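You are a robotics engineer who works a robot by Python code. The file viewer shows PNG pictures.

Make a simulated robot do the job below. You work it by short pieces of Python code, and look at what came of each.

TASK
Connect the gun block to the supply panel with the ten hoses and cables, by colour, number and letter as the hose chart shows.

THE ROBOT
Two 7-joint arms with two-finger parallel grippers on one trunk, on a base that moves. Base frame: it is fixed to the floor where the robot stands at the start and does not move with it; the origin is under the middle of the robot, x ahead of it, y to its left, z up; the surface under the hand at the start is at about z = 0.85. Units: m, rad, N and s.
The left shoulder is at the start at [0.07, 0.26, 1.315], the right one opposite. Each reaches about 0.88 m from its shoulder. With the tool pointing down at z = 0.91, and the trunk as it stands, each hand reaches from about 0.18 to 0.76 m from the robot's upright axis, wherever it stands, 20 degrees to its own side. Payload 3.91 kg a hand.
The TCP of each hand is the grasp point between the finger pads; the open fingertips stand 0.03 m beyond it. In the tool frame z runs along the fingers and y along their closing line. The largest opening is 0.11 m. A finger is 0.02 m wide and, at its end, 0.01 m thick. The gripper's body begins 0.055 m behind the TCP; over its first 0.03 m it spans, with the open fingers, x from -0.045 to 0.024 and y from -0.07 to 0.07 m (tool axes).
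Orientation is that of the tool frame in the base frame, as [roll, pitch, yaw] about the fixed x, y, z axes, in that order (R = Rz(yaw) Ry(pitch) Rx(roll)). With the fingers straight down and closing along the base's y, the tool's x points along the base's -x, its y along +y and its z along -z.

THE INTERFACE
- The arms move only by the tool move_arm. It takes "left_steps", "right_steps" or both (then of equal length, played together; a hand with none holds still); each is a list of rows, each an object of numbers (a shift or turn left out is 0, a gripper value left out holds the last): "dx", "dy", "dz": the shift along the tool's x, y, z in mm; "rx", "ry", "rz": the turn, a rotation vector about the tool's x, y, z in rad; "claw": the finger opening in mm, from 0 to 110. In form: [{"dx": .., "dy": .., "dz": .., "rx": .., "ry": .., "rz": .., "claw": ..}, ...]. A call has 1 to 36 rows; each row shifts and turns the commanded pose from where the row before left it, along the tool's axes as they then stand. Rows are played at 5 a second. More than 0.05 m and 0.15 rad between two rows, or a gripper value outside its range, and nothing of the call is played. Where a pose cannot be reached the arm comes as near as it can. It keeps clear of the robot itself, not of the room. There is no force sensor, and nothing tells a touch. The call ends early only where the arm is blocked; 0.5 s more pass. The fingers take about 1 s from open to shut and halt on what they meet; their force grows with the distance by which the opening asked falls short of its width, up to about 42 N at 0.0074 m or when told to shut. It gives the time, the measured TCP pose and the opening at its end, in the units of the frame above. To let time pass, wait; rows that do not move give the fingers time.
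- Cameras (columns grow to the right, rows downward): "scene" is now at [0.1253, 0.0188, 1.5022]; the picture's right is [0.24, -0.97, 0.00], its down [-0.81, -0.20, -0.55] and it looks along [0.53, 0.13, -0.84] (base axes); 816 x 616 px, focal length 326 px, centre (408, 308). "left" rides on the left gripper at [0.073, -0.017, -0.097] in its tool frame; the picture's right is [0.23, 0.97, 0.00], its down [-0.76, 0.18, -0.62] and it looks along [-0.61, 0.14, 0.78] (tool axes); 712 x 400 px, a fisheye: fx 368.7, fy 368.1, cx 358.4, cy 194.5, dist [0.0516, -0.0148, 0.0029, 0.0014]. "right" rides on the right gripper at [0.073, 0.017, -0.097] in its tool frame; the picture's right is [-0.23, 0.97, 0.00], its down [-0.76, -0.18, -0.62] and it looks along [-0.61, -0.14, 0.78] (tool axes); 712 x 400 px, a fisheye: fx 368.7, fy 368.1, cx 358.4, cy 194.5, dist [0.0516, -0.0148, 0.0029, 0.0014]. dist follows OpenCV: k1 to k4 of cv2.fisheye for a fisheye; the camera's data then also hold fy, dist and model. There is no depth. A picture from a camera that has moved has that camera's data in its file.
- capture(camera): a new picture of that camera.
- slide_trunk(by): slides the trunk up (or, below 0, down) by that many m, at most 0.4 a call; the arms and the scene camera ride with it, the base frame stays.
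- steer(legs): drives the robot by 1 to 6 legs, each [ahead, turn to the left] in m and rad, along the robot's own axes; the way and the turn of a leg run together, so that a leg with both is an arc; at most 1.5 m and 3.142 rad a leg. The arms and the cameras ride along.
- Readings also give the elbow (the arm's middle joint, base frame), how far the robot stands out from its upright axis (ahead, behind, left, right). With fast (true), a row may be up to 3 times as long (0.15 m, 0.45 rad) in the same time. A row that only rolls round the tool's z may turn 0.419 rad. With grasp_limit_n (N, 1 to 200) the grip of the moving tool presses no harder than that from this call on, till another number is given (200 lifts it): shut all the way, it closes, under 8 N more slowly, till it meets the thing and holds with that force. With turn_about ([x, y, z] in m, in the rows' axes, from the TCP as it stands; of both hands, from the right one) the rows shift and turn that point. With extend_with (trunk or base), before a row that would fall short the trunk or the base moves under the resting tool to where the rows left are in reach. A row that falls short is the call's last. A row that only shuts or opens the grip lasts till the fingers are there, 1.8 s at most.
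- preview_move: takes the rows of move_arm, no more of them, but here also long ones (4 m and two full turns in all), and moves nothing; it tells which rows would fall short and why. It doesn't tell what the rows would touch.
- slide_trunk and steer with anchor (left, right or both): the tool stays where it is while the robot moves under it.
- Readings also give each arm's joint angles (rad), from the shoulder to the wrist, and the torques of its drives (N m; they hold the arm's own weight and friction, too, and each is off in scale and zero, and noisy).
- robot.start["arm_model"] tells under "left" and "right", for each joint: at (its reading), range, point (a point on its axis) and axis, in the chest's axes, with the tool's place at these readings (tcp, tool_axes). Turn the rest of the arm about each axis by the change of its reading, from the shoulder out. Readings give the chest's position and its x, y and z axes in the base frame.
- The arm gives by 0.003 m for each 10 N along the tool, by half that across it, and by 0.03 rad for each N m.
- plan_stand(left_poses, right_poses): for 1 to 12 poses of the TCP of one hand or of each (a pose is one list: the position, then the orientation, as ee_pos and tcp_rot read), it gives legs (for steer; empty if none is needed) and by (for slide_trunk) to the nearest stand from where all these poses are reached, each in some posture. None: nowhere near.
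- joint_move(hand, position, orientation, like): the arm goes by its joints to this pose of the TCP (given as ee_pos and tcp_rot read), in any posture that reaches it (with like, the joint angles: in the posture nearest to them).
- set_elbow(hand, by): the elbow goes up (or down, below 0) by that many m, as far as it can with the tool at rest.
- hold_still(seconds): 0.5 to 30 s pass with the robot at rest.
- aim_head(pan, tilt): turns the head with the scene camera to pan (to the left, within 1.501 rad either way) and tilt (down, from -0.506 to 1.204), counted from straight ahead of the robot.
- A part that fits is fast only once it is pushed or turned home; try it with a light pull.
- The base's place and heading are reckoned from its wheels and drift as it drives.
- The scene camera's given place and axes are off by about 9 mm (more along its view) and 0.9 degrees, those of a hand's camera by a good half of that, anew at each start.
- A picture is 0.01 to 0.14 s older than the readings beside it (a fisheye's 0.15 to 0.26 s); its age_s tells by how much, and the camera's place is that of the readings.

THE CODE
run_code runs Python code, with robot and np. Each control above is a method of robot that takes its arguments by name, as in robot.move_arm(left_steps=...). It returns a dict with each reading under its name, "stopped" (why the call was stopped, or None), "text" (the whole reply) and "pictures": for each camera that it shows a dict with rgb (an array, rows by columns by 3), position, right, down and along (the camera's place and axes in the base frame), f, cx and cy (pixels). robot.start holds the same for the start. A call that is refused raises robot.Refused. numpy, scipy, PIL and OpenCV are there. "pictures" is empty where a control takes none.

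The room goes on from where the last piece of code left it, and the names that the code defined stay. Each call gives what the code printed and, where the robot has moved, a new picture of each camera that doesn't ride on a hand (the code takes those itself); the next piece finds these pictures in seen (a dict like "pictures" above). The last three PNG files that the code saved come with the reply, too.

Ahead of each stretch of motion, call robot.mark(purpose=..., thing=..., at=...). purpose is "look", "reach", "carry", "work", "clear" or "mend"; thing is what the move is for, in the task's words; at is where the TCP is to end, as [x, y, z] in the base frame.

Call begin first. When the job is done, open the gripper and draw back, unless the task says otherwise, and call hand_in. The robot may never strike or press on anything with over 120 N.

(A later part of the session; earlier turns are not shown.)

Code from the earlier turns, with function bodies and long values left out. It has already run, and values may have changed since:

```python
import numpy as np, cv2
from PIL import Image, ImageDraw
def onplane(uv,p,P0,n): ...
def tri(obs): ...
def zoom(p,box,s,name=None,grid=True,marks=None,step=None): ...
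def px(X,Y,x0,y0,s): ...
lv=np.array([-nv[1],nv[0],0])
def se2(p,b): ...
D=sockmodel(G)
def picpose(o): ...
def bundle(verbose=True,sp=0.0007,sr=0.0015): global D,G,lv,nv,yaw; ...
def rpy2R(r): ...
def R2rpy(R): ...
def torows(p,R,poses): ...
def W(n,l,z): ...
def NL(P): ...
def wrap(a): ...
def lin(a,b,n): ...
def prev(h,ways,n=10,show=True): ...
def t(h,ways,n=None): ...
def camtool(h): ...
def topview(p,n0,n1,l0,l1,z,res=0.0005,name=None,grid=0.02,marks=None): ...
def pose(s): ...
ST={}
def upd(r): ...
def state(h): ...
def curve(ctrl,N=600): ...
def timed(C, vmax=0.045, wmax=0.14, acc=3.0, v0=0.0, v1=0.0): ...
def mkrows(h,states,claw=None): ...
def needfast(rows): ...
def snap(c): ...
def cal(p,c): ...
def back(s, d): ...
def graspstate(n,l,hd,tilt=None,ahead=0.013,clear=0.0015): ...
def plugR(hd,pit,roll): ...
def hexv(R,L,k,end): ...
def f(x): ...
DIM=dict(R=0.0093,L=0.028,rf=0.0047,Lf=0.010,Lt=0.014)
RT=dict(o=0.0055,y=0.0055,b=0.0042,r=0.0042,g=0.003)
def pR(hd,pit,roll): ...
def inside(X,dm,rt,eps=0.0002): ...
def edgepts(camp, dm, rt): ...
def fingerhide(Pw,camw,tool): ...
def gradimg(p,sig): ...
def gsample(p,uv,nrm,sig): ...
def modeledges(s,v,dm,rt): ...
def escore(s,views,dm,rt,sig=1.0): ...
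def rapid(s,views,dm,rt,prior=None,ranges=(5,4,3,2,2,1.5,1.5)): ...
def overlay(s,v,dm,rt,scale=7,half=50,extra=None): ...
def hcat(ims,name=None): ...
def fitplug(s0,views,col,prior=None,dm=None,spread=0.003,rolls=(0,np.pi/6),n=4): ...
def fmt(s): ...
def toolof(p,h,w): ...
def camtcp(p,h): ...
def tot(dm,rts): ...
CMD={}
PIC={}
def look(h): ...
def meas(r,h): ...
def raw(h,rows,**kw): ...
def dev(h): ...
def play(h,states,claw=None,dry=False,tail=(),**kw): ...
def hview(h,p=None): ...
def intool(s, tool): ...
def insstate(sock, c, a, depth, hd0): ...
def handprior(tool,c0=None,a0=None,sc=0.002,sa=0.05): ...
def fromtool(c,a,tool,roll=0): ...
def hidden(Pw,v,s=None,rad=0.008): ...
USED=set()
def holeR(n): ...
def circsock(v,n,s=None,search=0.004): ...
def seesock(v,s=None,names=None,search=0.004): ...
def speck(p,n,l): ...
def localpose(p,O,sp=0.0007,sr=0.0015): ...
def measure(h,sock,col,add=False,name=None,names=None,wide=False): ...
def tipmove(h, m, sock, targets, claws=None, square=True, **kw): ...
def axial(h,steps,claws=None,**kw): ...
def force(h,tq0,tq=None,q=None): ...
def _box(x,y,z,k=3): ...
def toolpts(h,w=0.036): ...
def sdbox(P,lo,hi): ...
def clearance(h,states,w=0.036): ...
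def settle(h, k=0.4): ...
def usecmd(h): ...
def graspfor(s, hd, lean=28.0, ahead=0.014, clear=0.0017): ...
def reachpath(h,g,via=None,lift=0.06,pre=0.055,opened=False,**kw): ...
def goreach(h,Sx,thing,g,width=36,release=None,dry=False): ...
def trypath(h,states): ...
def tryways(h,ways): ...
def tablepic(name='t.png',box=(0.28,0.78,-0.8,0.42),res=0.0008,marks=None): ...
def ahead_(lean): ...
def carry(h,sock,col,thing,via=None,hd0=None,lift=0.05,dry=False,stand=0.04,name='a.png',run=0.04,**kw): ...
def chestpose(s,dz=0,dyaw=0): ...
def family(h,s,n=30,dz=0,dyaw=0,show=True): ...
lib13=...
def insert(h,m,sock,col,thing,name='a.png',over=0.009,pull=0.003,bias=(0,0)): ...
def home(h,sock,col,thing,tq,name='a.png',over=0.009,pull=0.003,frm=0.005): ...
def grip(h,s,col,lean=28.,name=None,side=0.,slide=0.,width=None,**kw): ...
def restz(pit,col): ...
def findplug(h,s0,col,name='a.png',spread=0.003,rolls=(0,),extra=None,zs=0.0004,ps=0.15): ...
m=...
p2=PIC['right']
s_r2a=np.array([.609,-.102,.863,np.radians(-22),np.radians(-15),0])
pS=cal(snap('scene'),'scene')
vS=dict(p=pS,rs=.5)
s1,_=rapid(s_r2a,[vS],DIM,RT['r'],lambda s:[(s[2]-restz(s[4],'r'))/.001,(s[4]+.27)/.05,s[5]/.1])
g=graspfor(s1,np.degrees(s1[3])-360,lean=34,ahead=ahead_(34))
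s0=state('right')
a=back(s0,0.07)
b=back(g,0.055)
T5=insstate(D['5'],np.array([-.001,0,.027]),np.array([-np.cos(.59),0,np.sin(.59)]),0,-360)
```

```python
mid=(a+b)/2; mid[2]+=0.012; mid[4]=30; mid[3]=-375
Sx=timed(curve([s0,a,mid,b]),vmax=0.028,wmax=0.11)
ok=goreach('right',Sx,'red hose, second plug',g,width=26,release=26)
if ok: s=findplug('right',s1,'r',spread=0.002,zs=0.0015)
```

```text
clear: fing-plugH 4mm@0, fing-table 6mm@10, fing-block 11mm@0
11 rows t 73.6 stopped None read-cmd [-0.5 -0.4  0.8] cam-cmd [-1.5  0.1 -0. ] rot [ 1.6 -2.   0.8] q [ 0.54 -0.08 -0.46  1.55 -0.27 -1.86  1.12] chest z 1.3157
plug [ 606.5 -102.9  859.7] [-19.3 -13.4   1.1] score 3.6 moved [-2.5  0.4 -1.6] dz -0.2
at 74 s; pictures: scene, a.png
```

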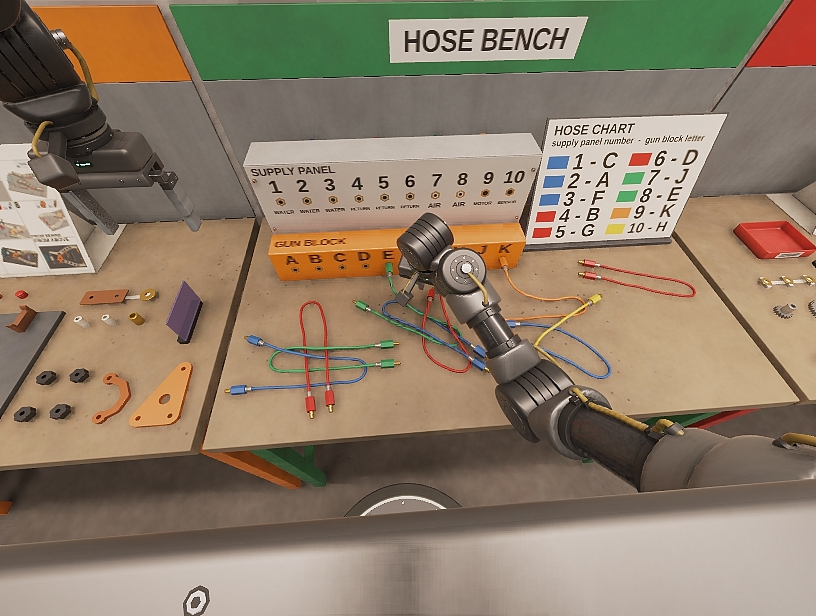

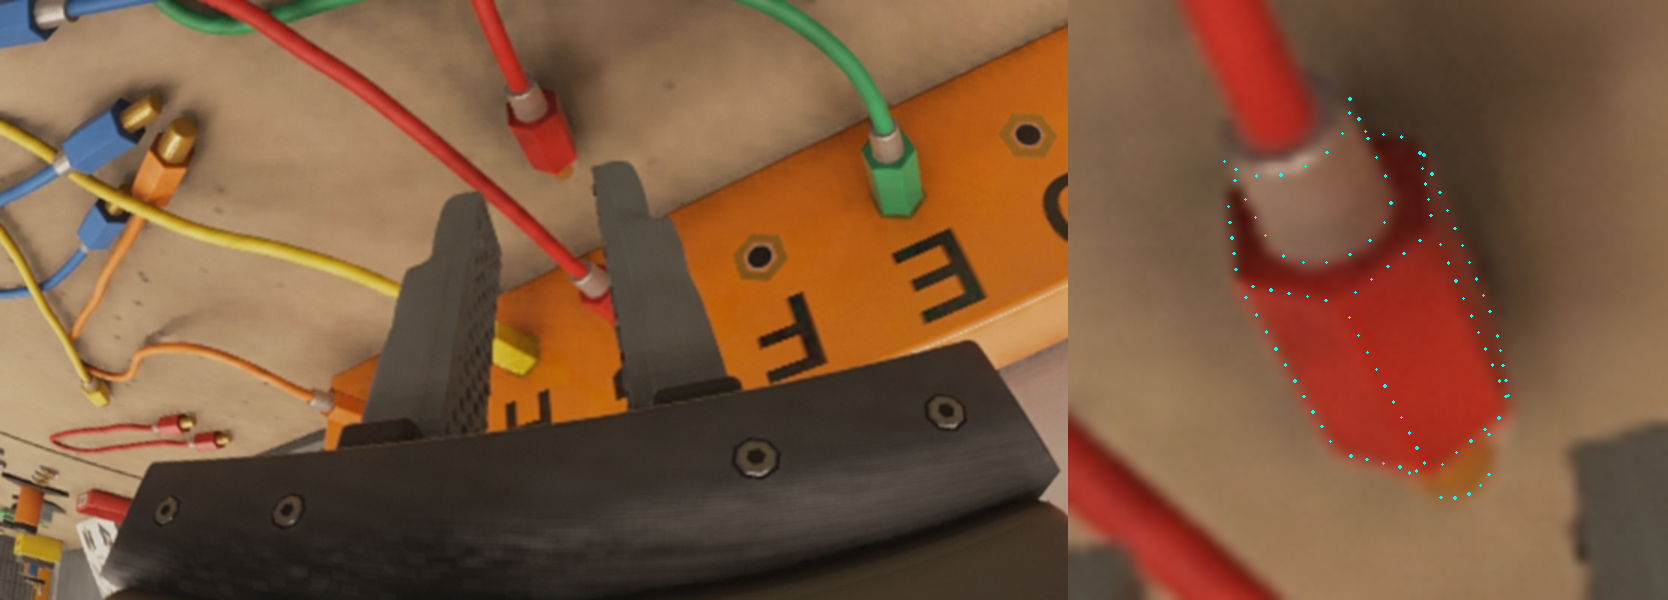

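```python
pc=cal(PIC['right'],'right')
for uv in [(390,115),(450,165),(510,212),(560,255)]:
    print((NL(onplane(np.array(uv)/1.5,pc,lv*-0.1205,lv))*1e3).round(0))
ok=grip('right',s,'r',lean=33,name='b.png',side=0.002,slide=0.022,width=23)
print(ok)
```

```text
[ 557. -121.  883.]
[ 581. -120.  884.]
[ 609. -120.  885.]
[ 637. -120.  887.]
right 10 rows t 76.2 stopped None at [598.9 -99.1 887.6] [-379.3   19.3] err [ 2.  -1.7  2.3] grip 0.0174 q [ 0.53 -0.03 -0.49  1.41 -0.28 -1.66  1.08] chest z 1.3157 
    read-cmd [0.1 0.1 2.1] cam-cmd [ 1.  -1.6  2.1] rot [0.7 2.5 0.3]
in hand [-3.6  0.2 28. ] lean 31.9 roll 4.7 planned [-1.6  0.  27.8] score 3.7
True
at 76 s; pictures: scene, b.png
```

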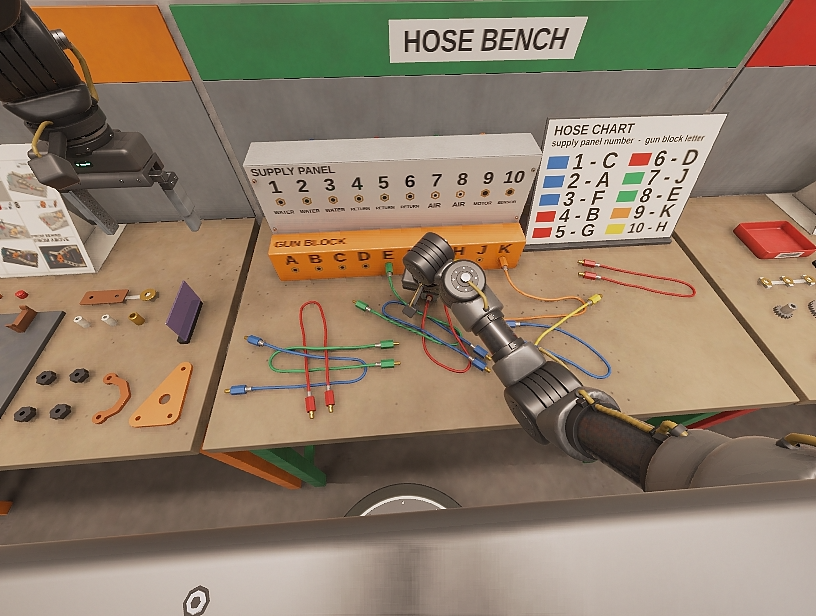

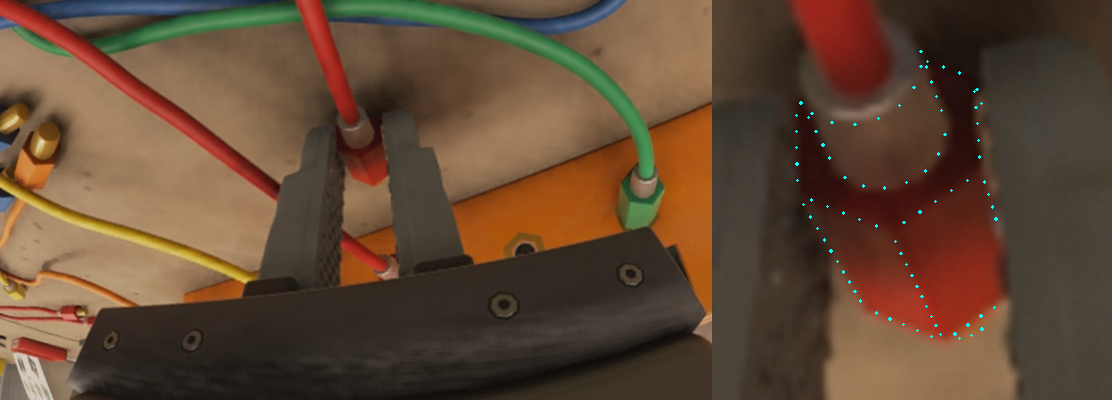

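```python
m=carry('right','5','r','red hose to supply socket 5',lift=0.08,via=[(0.62,-0.03,1.04,-364,30)],run=0.03,vmax=0.035)
```

```text
clear: fing-panel 8mm@10, body-panel 24mm@10, fing-table 26mm@0
   -> every row is in reach
right 11 rows t 78.8 stopped None at [ 686.    -1.9 1062. ] [-359.9   31.8] err [-0.3  2.1 -0. ] grip 0.0174 q [ 0.86 -0.2  -0.47  1.29 -0.35 -1.65  0.85] chest z 1.3157 
    read-cmd [0.2 0.3 0.6] cam-cmd [-0.3  2.1 -0. ] rot [-3.2  1.9  1.1]
sockets off l,z: 2(0.4,-1.6|r4.72 n46 c0.23) 3(0.7,-1.7|r4.71 n48 c0.19) 4(1.1,-1.7|r4.73 n47 c0.20) 5(1.3,-1.7|r4.68 n24 c0.16) 7(1.9,-1.9|r3.46 n48 c0.22) 8(2.2,-1.9|r3.43 n47 c0.24) 9(2.4,-2.1|r5.81 n40 c0.33)
in hand [-4.3  0.2 28.8] lean 31.3 side 0.1 | tip-socket [-25.3   1.    1.9] plug yaw,pitch,roll [0.2 0.6 5.1] | pic corr [-1.1  1.7 -1.4 -1.  -0.2 -0.7]
at 79 s; pictures: scene, a.png
```

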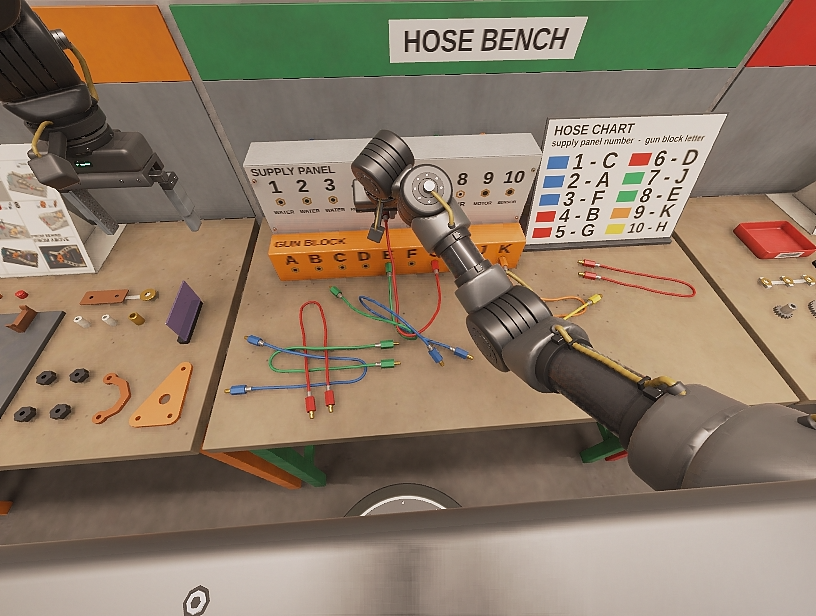

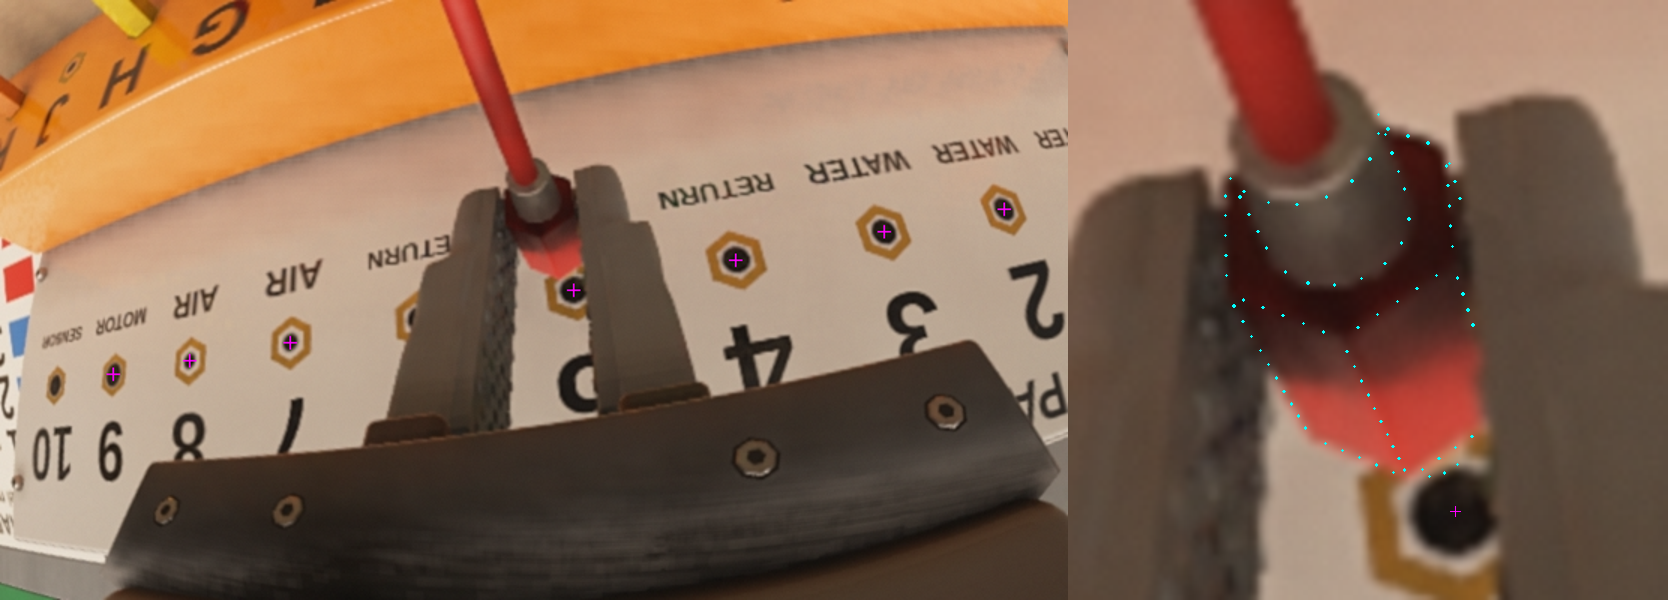

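```python
pS=snap('scene'); zoom(pS,(310,210,490,380),7,'a.png',grid=False); print(ST['right_joint torques'])
```

```text
[15.35, -3.95, 1.03, 10.51, 0.59, 0.63, -0.03]
at 79 s; pictures: a.png
```

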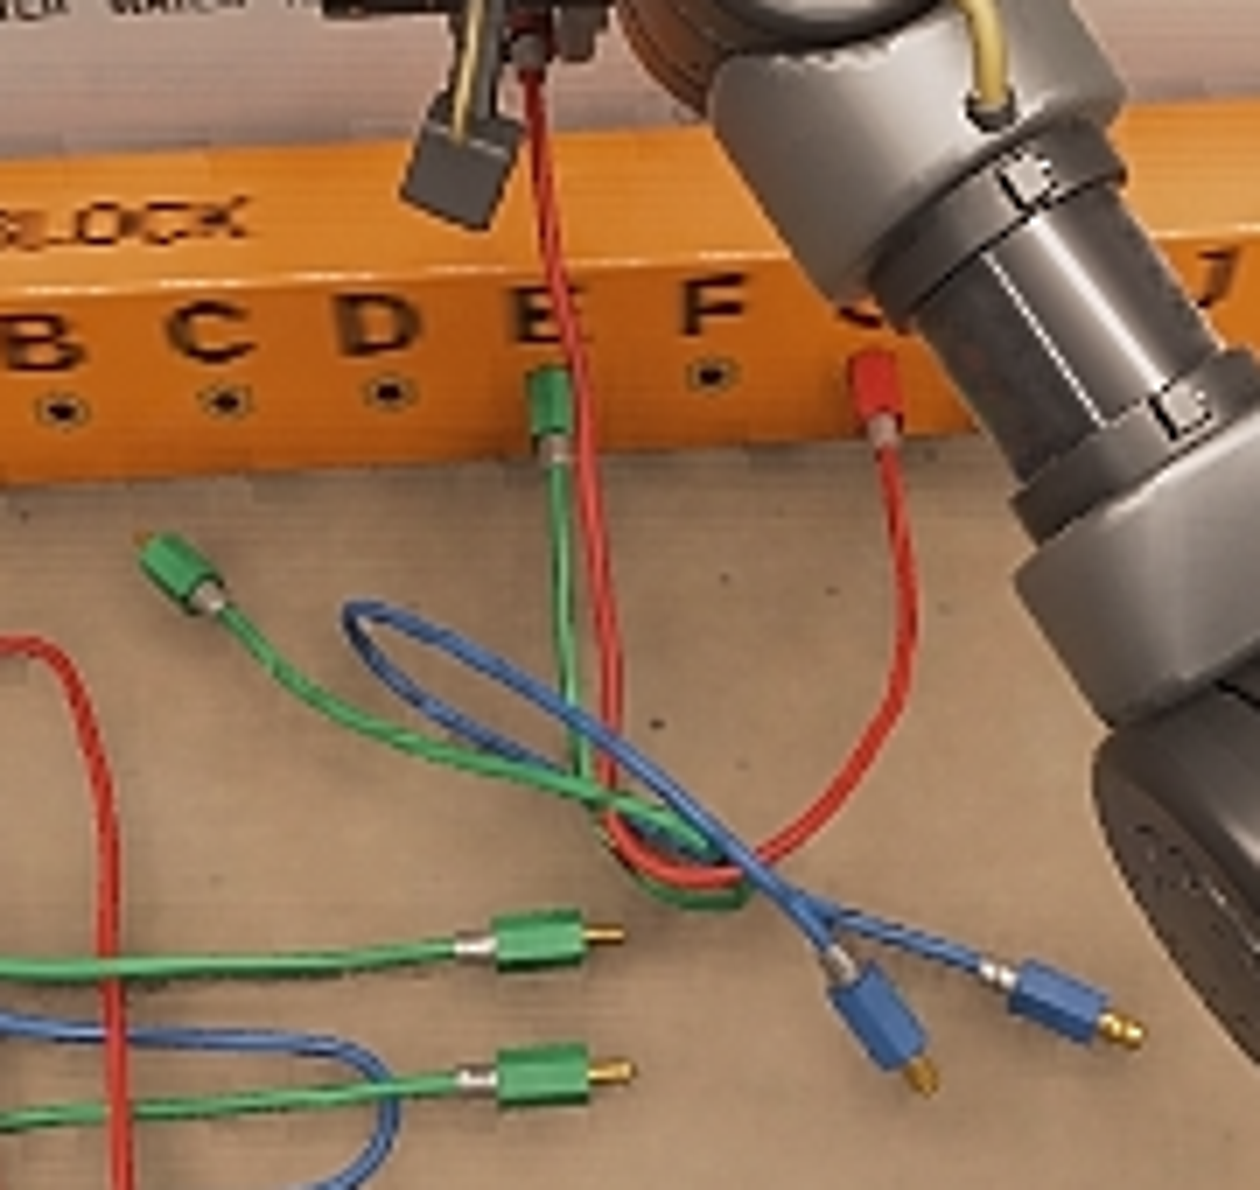

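```python
lib13=lib13.replace("F[0]>10 or m1['e'][0]<2.5e-3 or np.abs(m1['e'][1:]).max()>0.002","F[0]>10 or m1['e'][0]<1.8e-3 or np.abs(m1['e'][1:]-bias).max()>0.002").replace("pull=0.003,bias=(0,0)","pull=0.005,bias=(0.0002,0.0006)").replace("pull=0.003,frm","pull=0.005,frm")
exec(lib13); open('lib13.py','w').write(lib13)
ok,m3=insert('right',m,'5','r','red hose plug')
pS=tablepic('b.png',box=(0.28,0.72,-0.45,0.40),res=0.0005)
```

```text
t 80.5 stopped None read-cmd [-1.8 -0.2  1.1] cam-cmd [-1.5  1.2  1.2] rot [-3.7 -1.3 -1.5] tq [17.1, -3.84, 1.72, 9.85, 0.7, 0.72, -0.01]
sockets off l,z: 3(0.1,0.5|r4.73 n48 c0.26) 4(0.6,0.4|r4.80 n48 c0.30) 6(1.2,0.3|r4.77 n32 c0.29) 7(1.3,0.3|r3.46 n46 c0.26) 8(1.5,0.3|r3.47 n45 c0.36) 9(1.6,0.3|r5.88 n43 c0.41)
in hand [-4.3  0.2 28.6] lean 31.1 side -0.0 | tip-socket [3.9 0.3 0.2] plug yaw,pitch,roll [0.  0.3 5. ] | pic corr [-1.1 -0.1 -0.6  0.3  1.  -0.6]
  entered: force [ 1.5 -0.8  0.6]
t 81.9 stopped None read-cmd [-8.1 -0.   1.2] cam-cmd [-8.8  1.   2.3] rot [-1.7 15.1 -6. ] tq [21.69, -0.56, 3.42, 13.1, 2.02, 4.1, -0.04] grip 0.0174
sockets off l,z: 3(0.6,0.3|r4.80 n48 c0.30) 4(0.7,0.3|r4.83 n48 c0.32) 6(0.6,0.3|r4.83 n48 c0.33) 7(0.5,0.4|r3.55 n46 c0.33) 8(0.3,0.3|r3.51 n48 c0.37) 9(0.2,0.3|r5.91 n39 c0.45)
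in hand [-4.5  0.  28.9] lean 30.8 side -0.1 | tip-socket [15.4  0.1  0.1] plug yaw,pitch,roll [ 0.1 -0.4  4.3] | pic corr [-0.7 -0.2  0.3  0.3  0.6  0.1]
  pressed: force [24.1  1.5  1.6]
t 82.8 stopped None read-cmd [5.1 0.6 1. ] cam-cmd [ 4.6 -0.2  0.9] rot [ -6.1 -12.2  -2.3] tq [13.92, -4.59, 1.03, 9.05, -0.05, -1.69, -0.06] grip 0.0174
sockets off l,z: 3(-0.4,-0.2|r4.81 n48 c0.28) 4(-0.3,-0.2|r4.82 n48 c0.34) 6(-0.3,-0.2|r4.83 n48 c0.32) 7(-0.4,-0.2|r3.53 n48 c0.32) 8(-0.3,-0.2|r3.51 n41 c0.38) 9(-0.3,-0.1|r5.90 n41 c0.44)
in hand [-4.5  0.1 28.6] lean 30.5 side -0.1 | tip-socket [15.1  0.1  0.8] plug yaw,pitch,roll [0.  1.5 4.6] | pic corr [ 0.3  0.1 -0.1 -0.1  0.2  0.1]
  pulled: force [-14.2  -4.1   1.5]
HOLDS
at 83 s; pictures: scene, a.png, b.png
```

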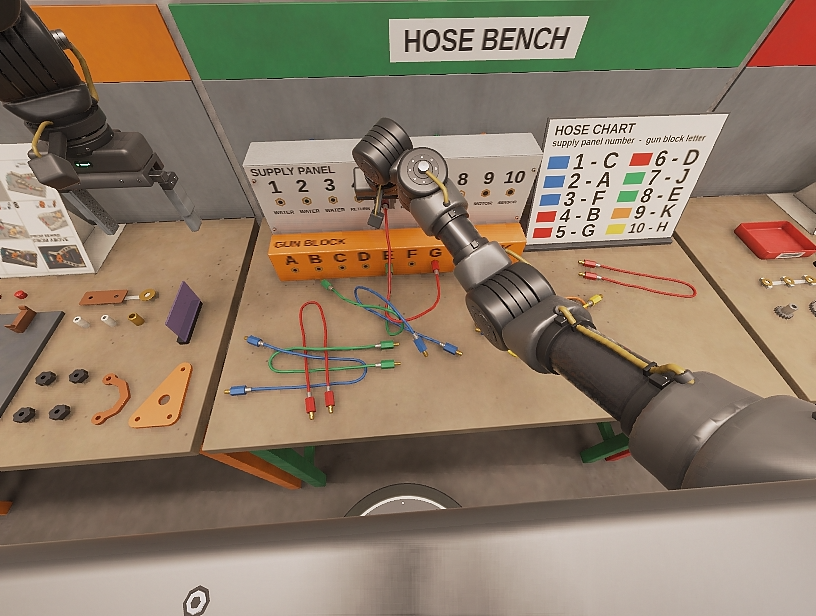

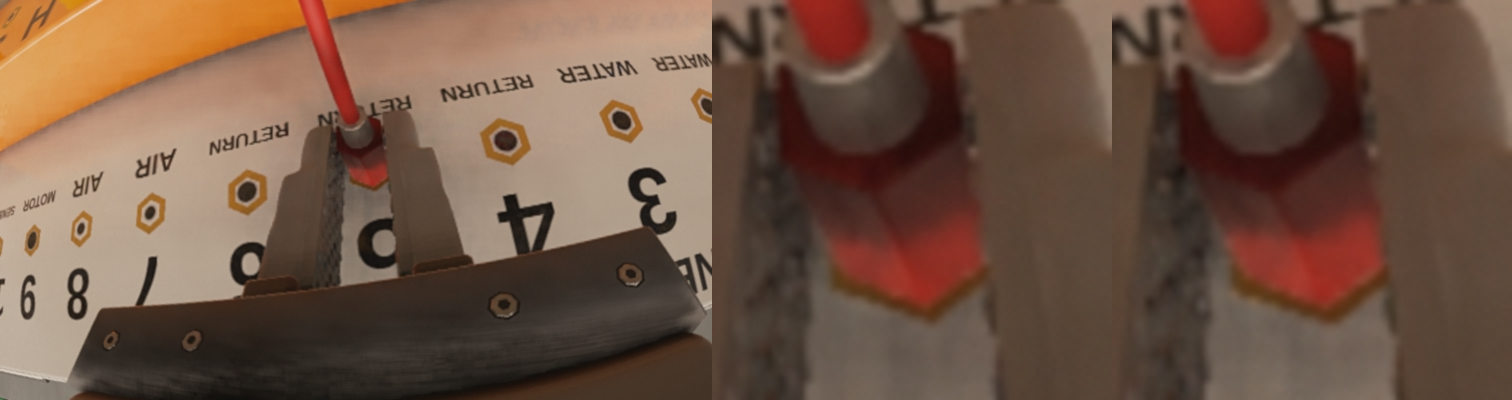

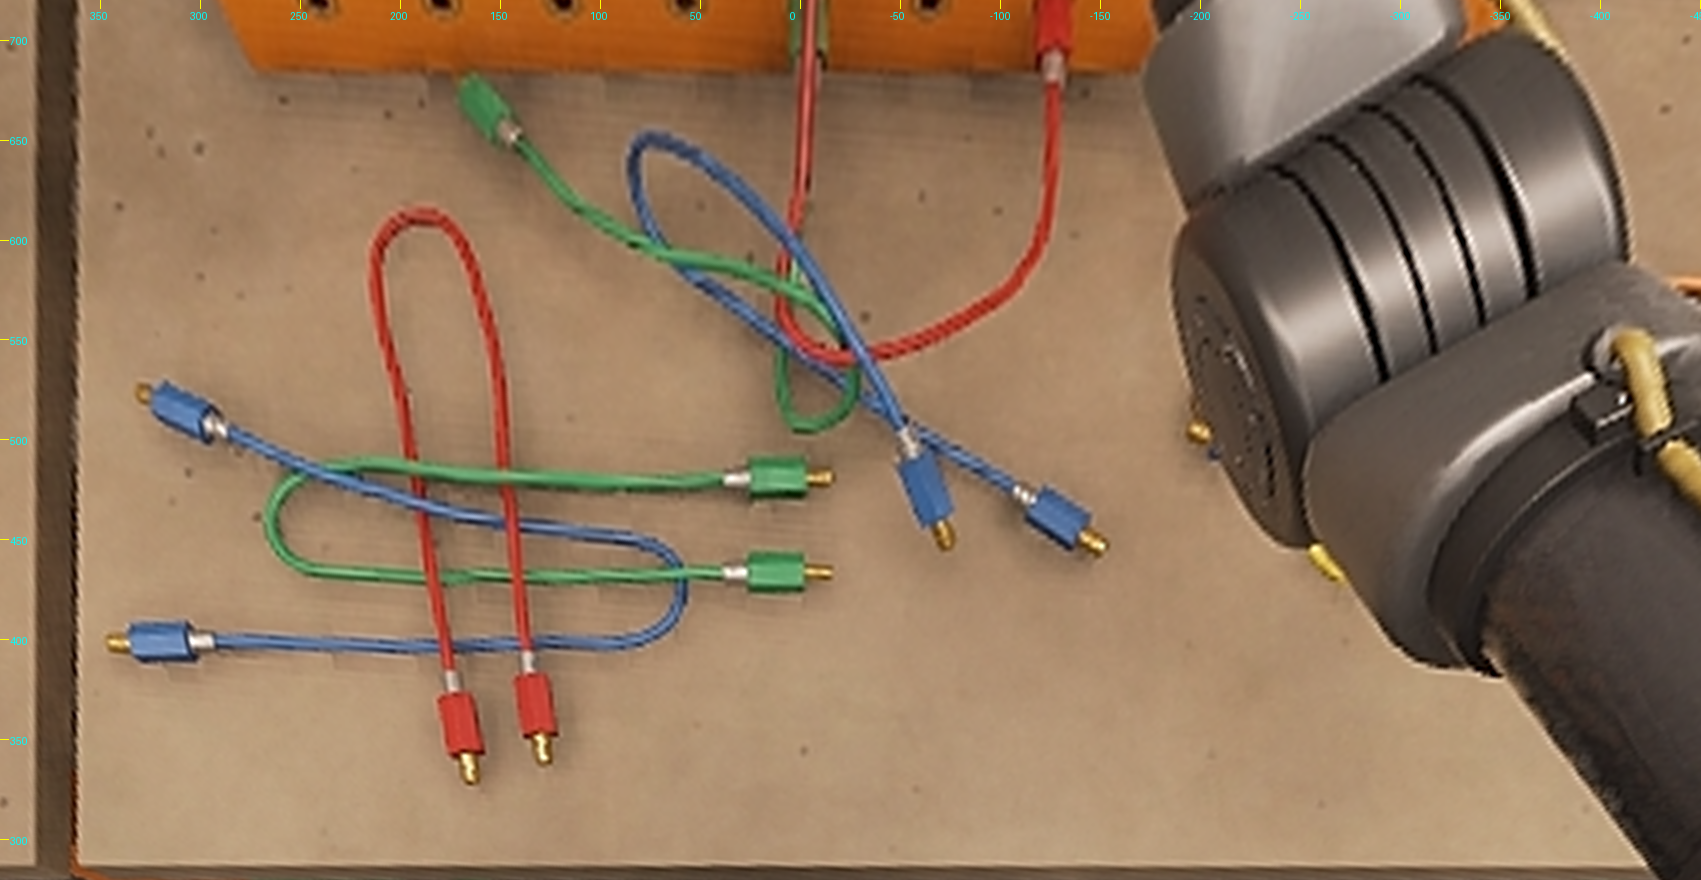

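```python
lib13=lib13.replace("pull=0.005","pull=0.0042"); exec(lib13); open('lib13.py','w').write(lib13)
s_b3b=np.array([.487,-.224,.86,np.radians(75),-0.1,0])
g=graspfor(s_b3b,75-360,lean=30)
Sx=reachpath('right',g,vmax=0.046,lift=0.09,pre=0.06,via=[(0.56,-0.2,1.11,-330,30)])
ok=goreach('right',Sx,'blue hose, first plug',g,width=28,release=28)
if ok: s=findplug('right',s_b3b,'b',spread=0.005,zs=0.002)
pL=snap('left'); zoom(pL,(0,0,356,260),4,'b.png',grid=False)
```

```text
clear: fing-table 3mm@15, fing-plug5 4mm@0, fing-panel 18mm@0
16 rows t 89.2 stopped None read-cmd [0.2 0.3 1.3] cam-cmd [ 0.8 -0.3  1.4] rot [ 1.2 -1.  -0.6] q [ 1.35  0.91 -1.74  1.9  -0.88 -0.08  1.16] chest z 1.314
plug [ 493.7 -222.5  860.3] [67.4 -8.6 -4.3] score 3.4 moved [6.7 1.5 0.3] dz 0.9
at 89 s; pictures: scene, a.png, b.png
```

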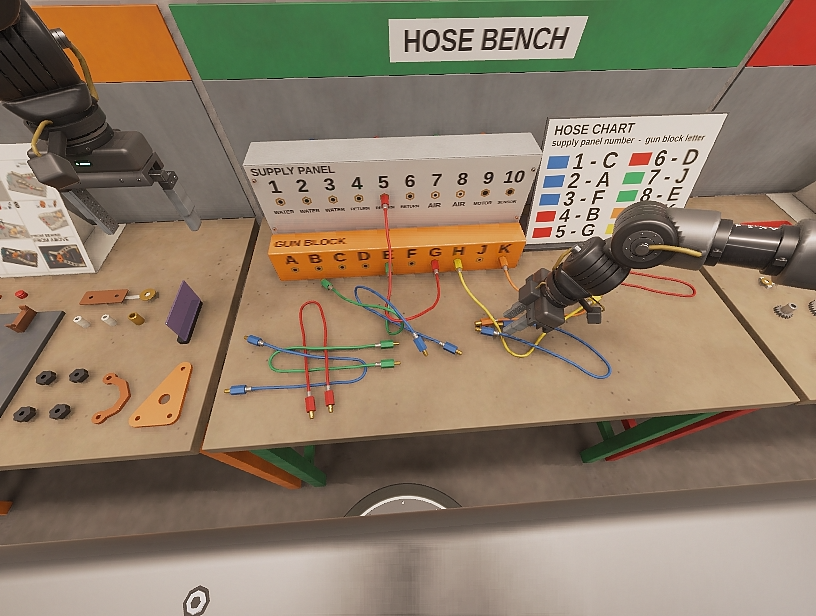

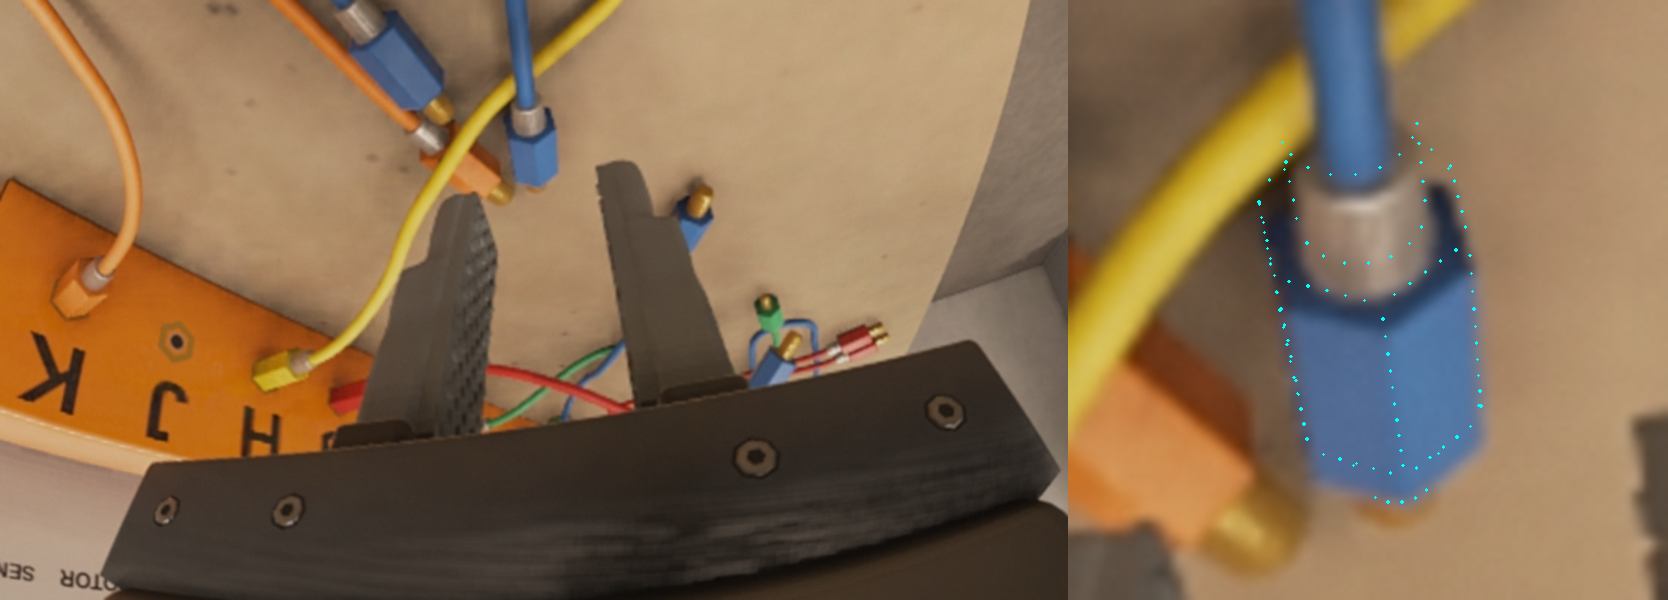

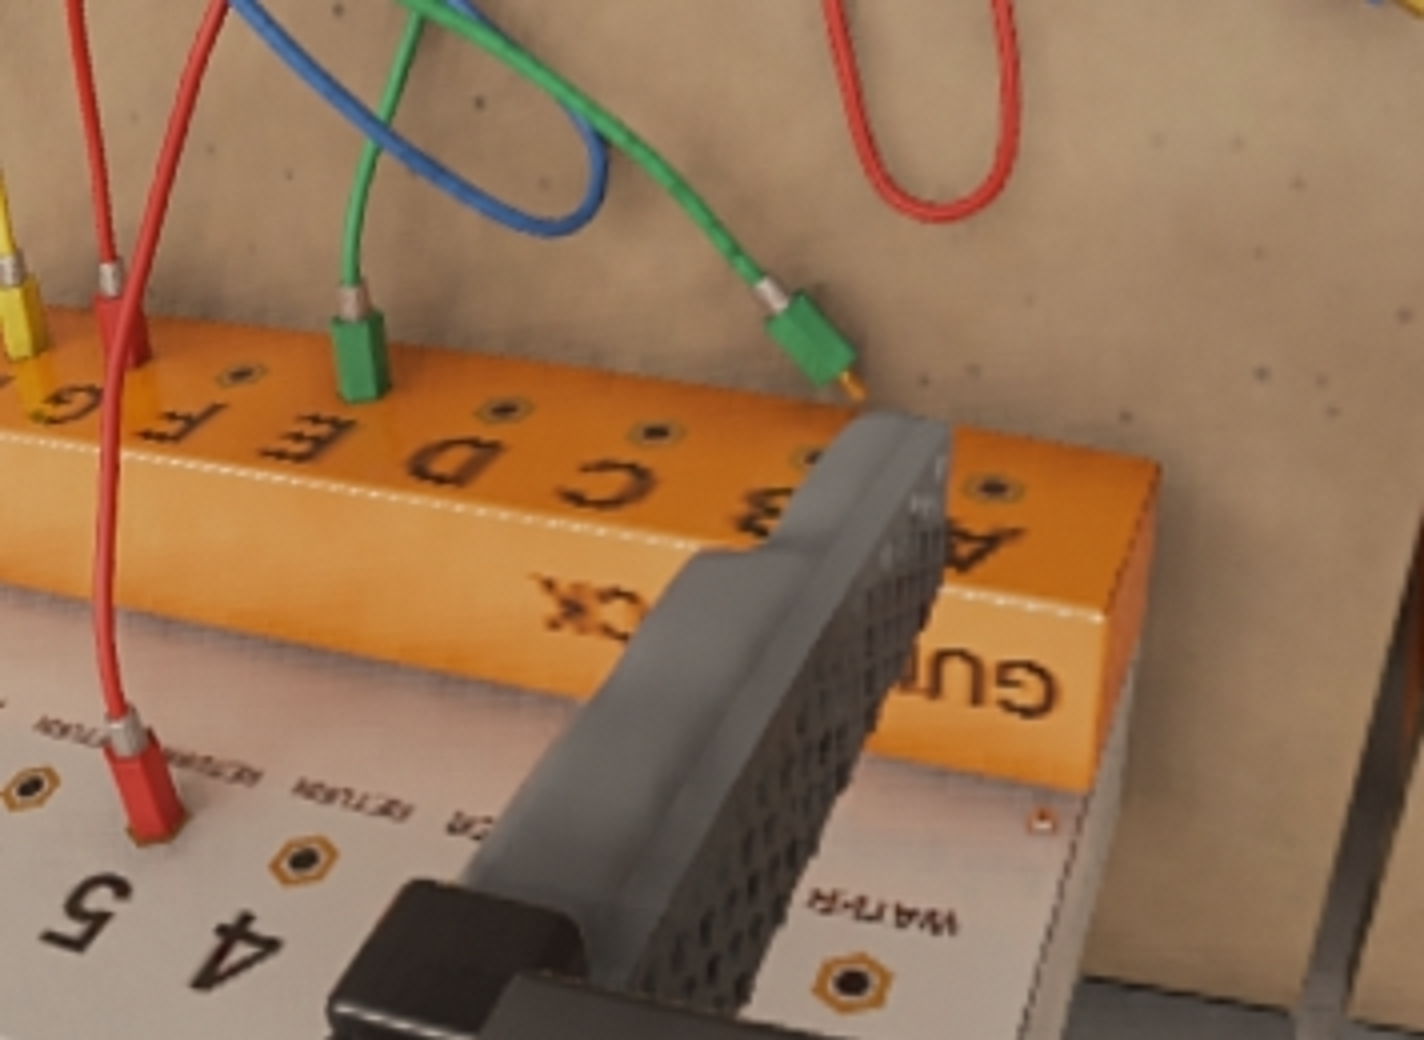

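```python
lib16=r'''
def fitplug(s0,views,col,prior=None,dm=None,spread=0.003,rolls=(0,np.pi/6),n=6,angs=None,N=260):
    dm=dm or DIM; rt=RT[col]; best=None; rg=np.random.default_rng(1); an=angs or (spread*20,spread*10)
    for roll in rolls:
        c=[]
        for i in range(N if spread>0.0015 else 100):
            s=np.array(s0,float); s[5]+=roll
            if i: s+=rg.normal(size=6)*[spread,spread,spread*0.1,an[0],an[1],0.1]
            c.append((escore(s,views[:1],dm,rt,2.0),s))
        c.sort(key=lambda a:-a[0]); cand=[]
        for sc,s in c[:n]:
            s,C=rapid(s,views,dm,rt,prior); cand.append((escore(s,views,dm,rt,0.8),s,C))
        sc,s,C=max(cand,key=lambda a:a[0])
        for d in (-0.008,-0.005,-0.0025,0.0025,0.005,0.008):   # slips along the axis
            s2=s.copy(); s2[:2]+=d*np.array([np.cos(s[3]),np.sin(s[3])]); s2,C2=rapid(s2,views,dm,rt,prior,ranges=(4,3,2,1.5,1.5)); cand.append((escore(s2,views,dm,rt,0.8),s2,C2))
        b=max(cand,key=lambda a:a[0]-(0 if prior is None else 0.01*np.sum(np.square(prior(a[1])))))
        if best is None or b[0]>best[0]: best=b
    return best
'''
open('lib16.py','w').write(lib16); exec(lib16)
s_b3b=findplug('right',s,'b',spread=0.003,zs=0.002,name=None)
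vR=hview('right'); pS=cal(snap('scene'),'scene'); vS=dict(p=pS,rs=.5); pLc=cal(pL,'left'); vL=dict(p=pLc,rs=.7)
for uv in [(110,680),(103,580),(110,460),(122,340),(150,220),(185,100),(218,10)]:
    print((NL(onplane(px(*uv,0,0,4),pLc,lv*-0.001,lv))*1e3).round(0),end=' ')
print()
sc,s_g2b,C=fitplug([.66,.157,.86,np.radians(38),-0.2,0],[vL,vS],'g',spread=0.004,rolls=(0,)); print('g2b',fmt(s_g2b))
sc,s_b2b,C=fitplug([.468,-.062,.868,np.radians(-160),-0.5,0],[vS,vR],'b',spread=0.003,rolls=(0,0.5),angs=(.1,.15)); print('b2b',fmt(s_b2b))
sc,s_b2a,C=fitplug([.459,-.128,.86,np.radians(-122),-0.1,0],[vS,vR],'b',spread=0.002,rolls=(0,0.5)); print('b2a',fmt(s_b2a))
hcat([overlay(s_b3b,vR,DIM,RT['b'],4,45),overlay(s_g2b,vL,DIM,RT['g'],6,30),overlay(s_b2b,vS,DIM,RT['b'],12,15),overlay(s_b2b,vR,DIM,RT['b'],6,30),overlay(s_b2a,vS,DIM,RT['b'],12,15)],'a.png')
zoom(pS,(310,190,490,380),7,'b.png',grid=False)
```

```text
plug [ 495.4 -218.4  859.9] [67.  -7.5 -4.7] score 4.0 moved [ 1.7  4.1 -0.4] dz 0.9
[ 704.   -1. 1041.] [ 676.   -1. 1032.] [ 647.   -1. 1017.] [ 618.   -1. 1003.] [591.  -1. 984.] [564.  -1. 964.] [543.  -1. 947.] 
g2b [660.4 154.6 861.1] [ 38.8  -5.5 -15.9]
b2b [467.  -60.6 874.4] [-147.3  -28.4   14.1]
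b2a [ 460.9 -129.   858.2] [-124.8   -2.7    3.9]
at 89 s; pictures: a.png, b.png
```

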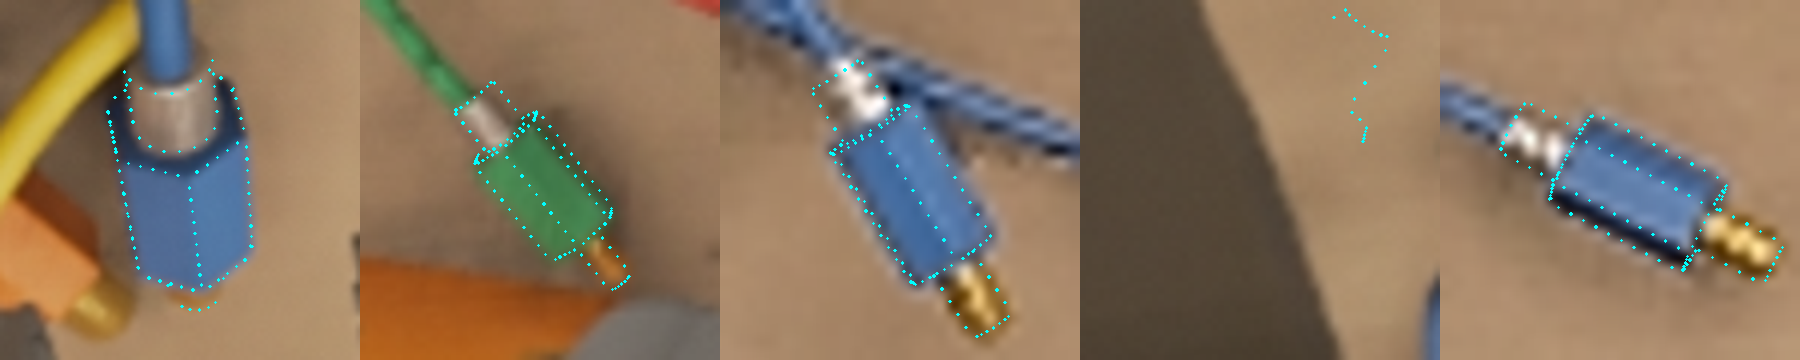

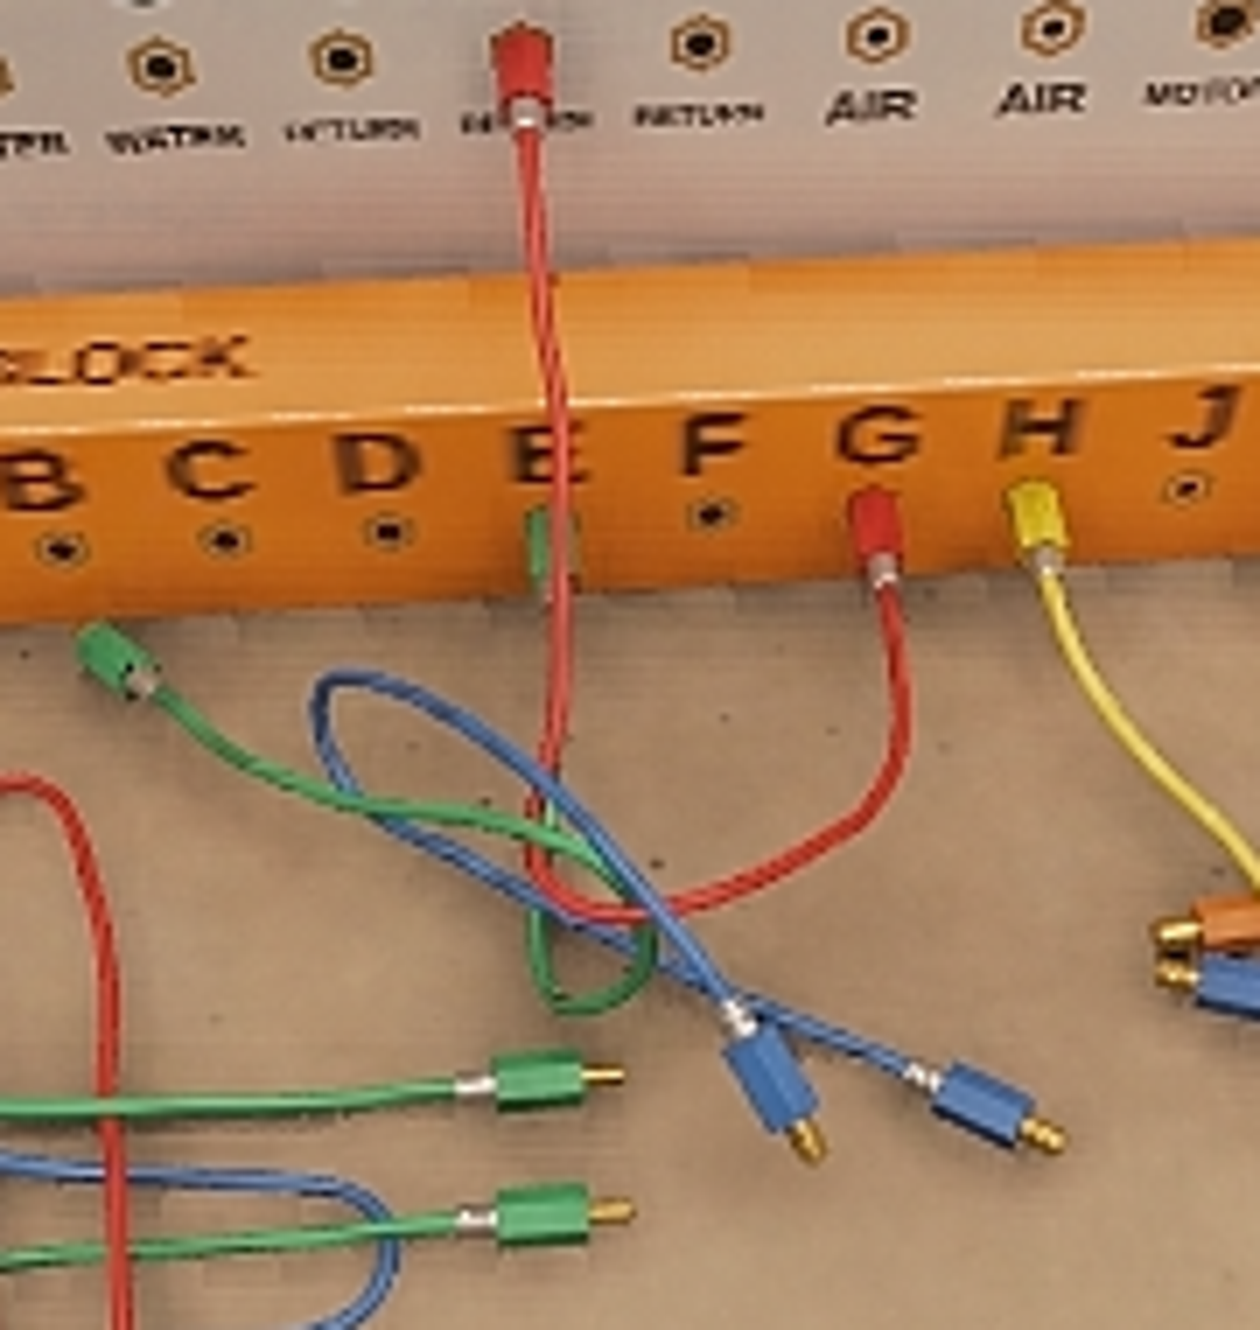

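```python
P,e=tri([(px(815,1156,310,190,7),pS),(np.array([792,338])/1.5,vR['p'])]); print(NL(P)*1e3,e)
d=np.array([np.cos(-2.75),np.sin(-2.75)])
s0=np.r_[NL(P)[:2]-0.024*d,NL(P)[2]+0.014,-2.75,-0.5,0]
sc,s_b2b,C=fitplug(s0,[vR,vS],'b',spread=0.003,rolls=(0,0.5),angs=(.15,.15)); print('b2b',fmt(s_b2b),sc)
hcat([overlay(s_b2b,vS,DIM,RT['b'],14,18),overlay(s_b2b,vR,DIM,RT['b'],7,36)],'a.png')
# average several scene pictures for less grain
ims=[snap('scene')['rgb'].astype(float) for i in range(6)]; av=np.clip(np.mean(ims,0),0,255).astype(np.uint8)
hcat([zoom(av,(365,295,425,345),16,grid=False),zoom(PIC['right'],(300,210,440,300),6,grid=False)],'b.png')
```

```text
[425.6431 -68.5172 904.5489] [array([-0.1, -0.4]), array([ 0.8, -0.8])]
b2b [443.3 -56.3 918. ] [-148.1  -34.4    9.5] 7.871242185941783
at 89 s; pictures: a.png, b.png
```

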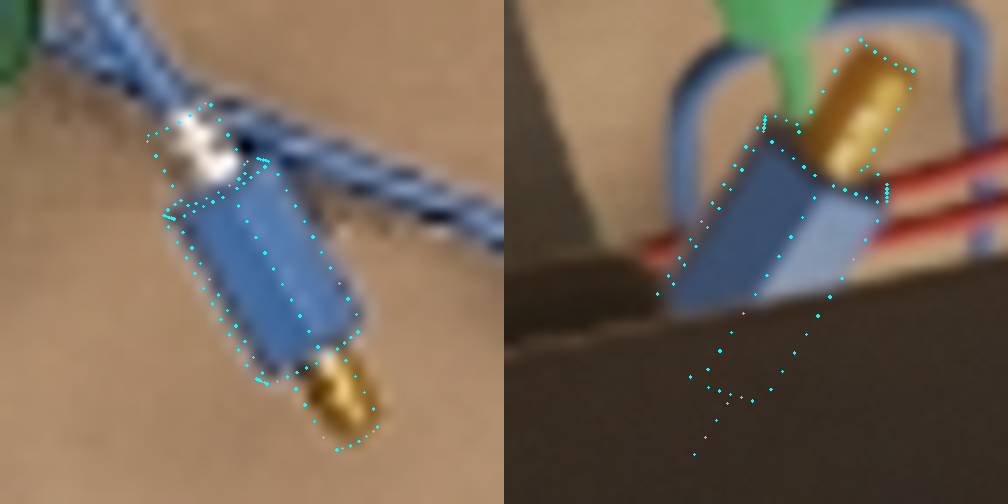

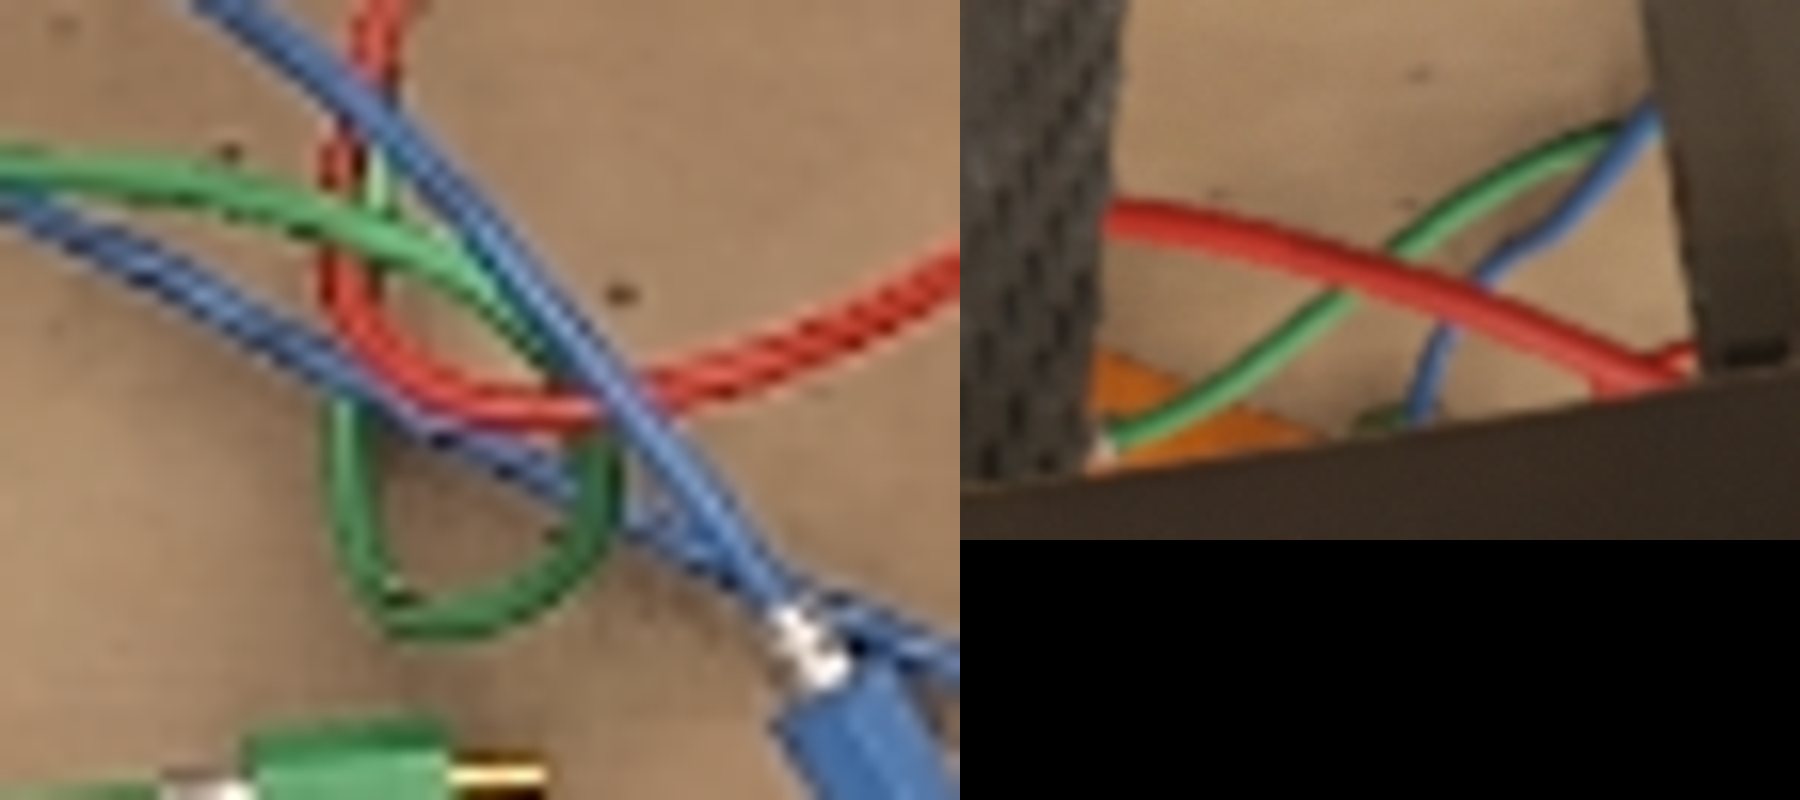

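```python
look('left'); a_,b_=camtcp(PIC['left'],'left'); CMD['left']=((a_+np.array(ST['left_ee_pos']))/2,b_)
g=graspfor(s_b2b,np.degrees(s_b2b[3]),lean=30,ahead=ahead_(30)); print(g)
usecmd('left'); s0=state('left'); b=back(g,0.16); b[3]+=12
Sx=timed(curve([s0,b,back(g,0.055)]),wmax=0.145)
ok=goreach('left',Sx,'blue hose of the middle heap, first plug',g,width=40)
if ok:
    vL=hview('left'); vR=hview('right',snap('right'))
    sc,s,C=fitplug(s_b2b,[vL,vR],'b',spread=0.002,rolls=(0,)); print(fmt(s),sc)
    sc,s1,C=fitplug(s,[vL],'b',spread=0.0005,rolls=(0,)); print('mono',fmt(s1),sc)
    hcat([zoom(PIC['left'],(0,0,712,400),1,grid=False).resize((1068,600),Image.BICUBIC),overlay(s,vL,DIM,RT['b'],6,50)],'a.png')
```

```text
[   0.443    -0.0565    0.945  -148.0655   -4.3641]
clear: fing-table 65mm@21, body-table 147mm@21, body-plugG 180mm@21
21 rows t 93.9 stopped None read-cmd [ 0.9 -0.6  0. ] cam-cmd [-0.4  0.2 -0.3] rot [-1.9  2.7  3. ] q [ 1.84 -0.27 -2.11  1.66 -1.01  0.16  0.9 ] chest z 1.3133
[443.2 -55.7 918.6] [-147.6  -32.7   13.5] 7.7499068016243875
mono [443.3 -55.5 919.5] [-147.7  -32.4   13.8] 4.611510138341853
at 94 s; pictures: scene, a.png
```

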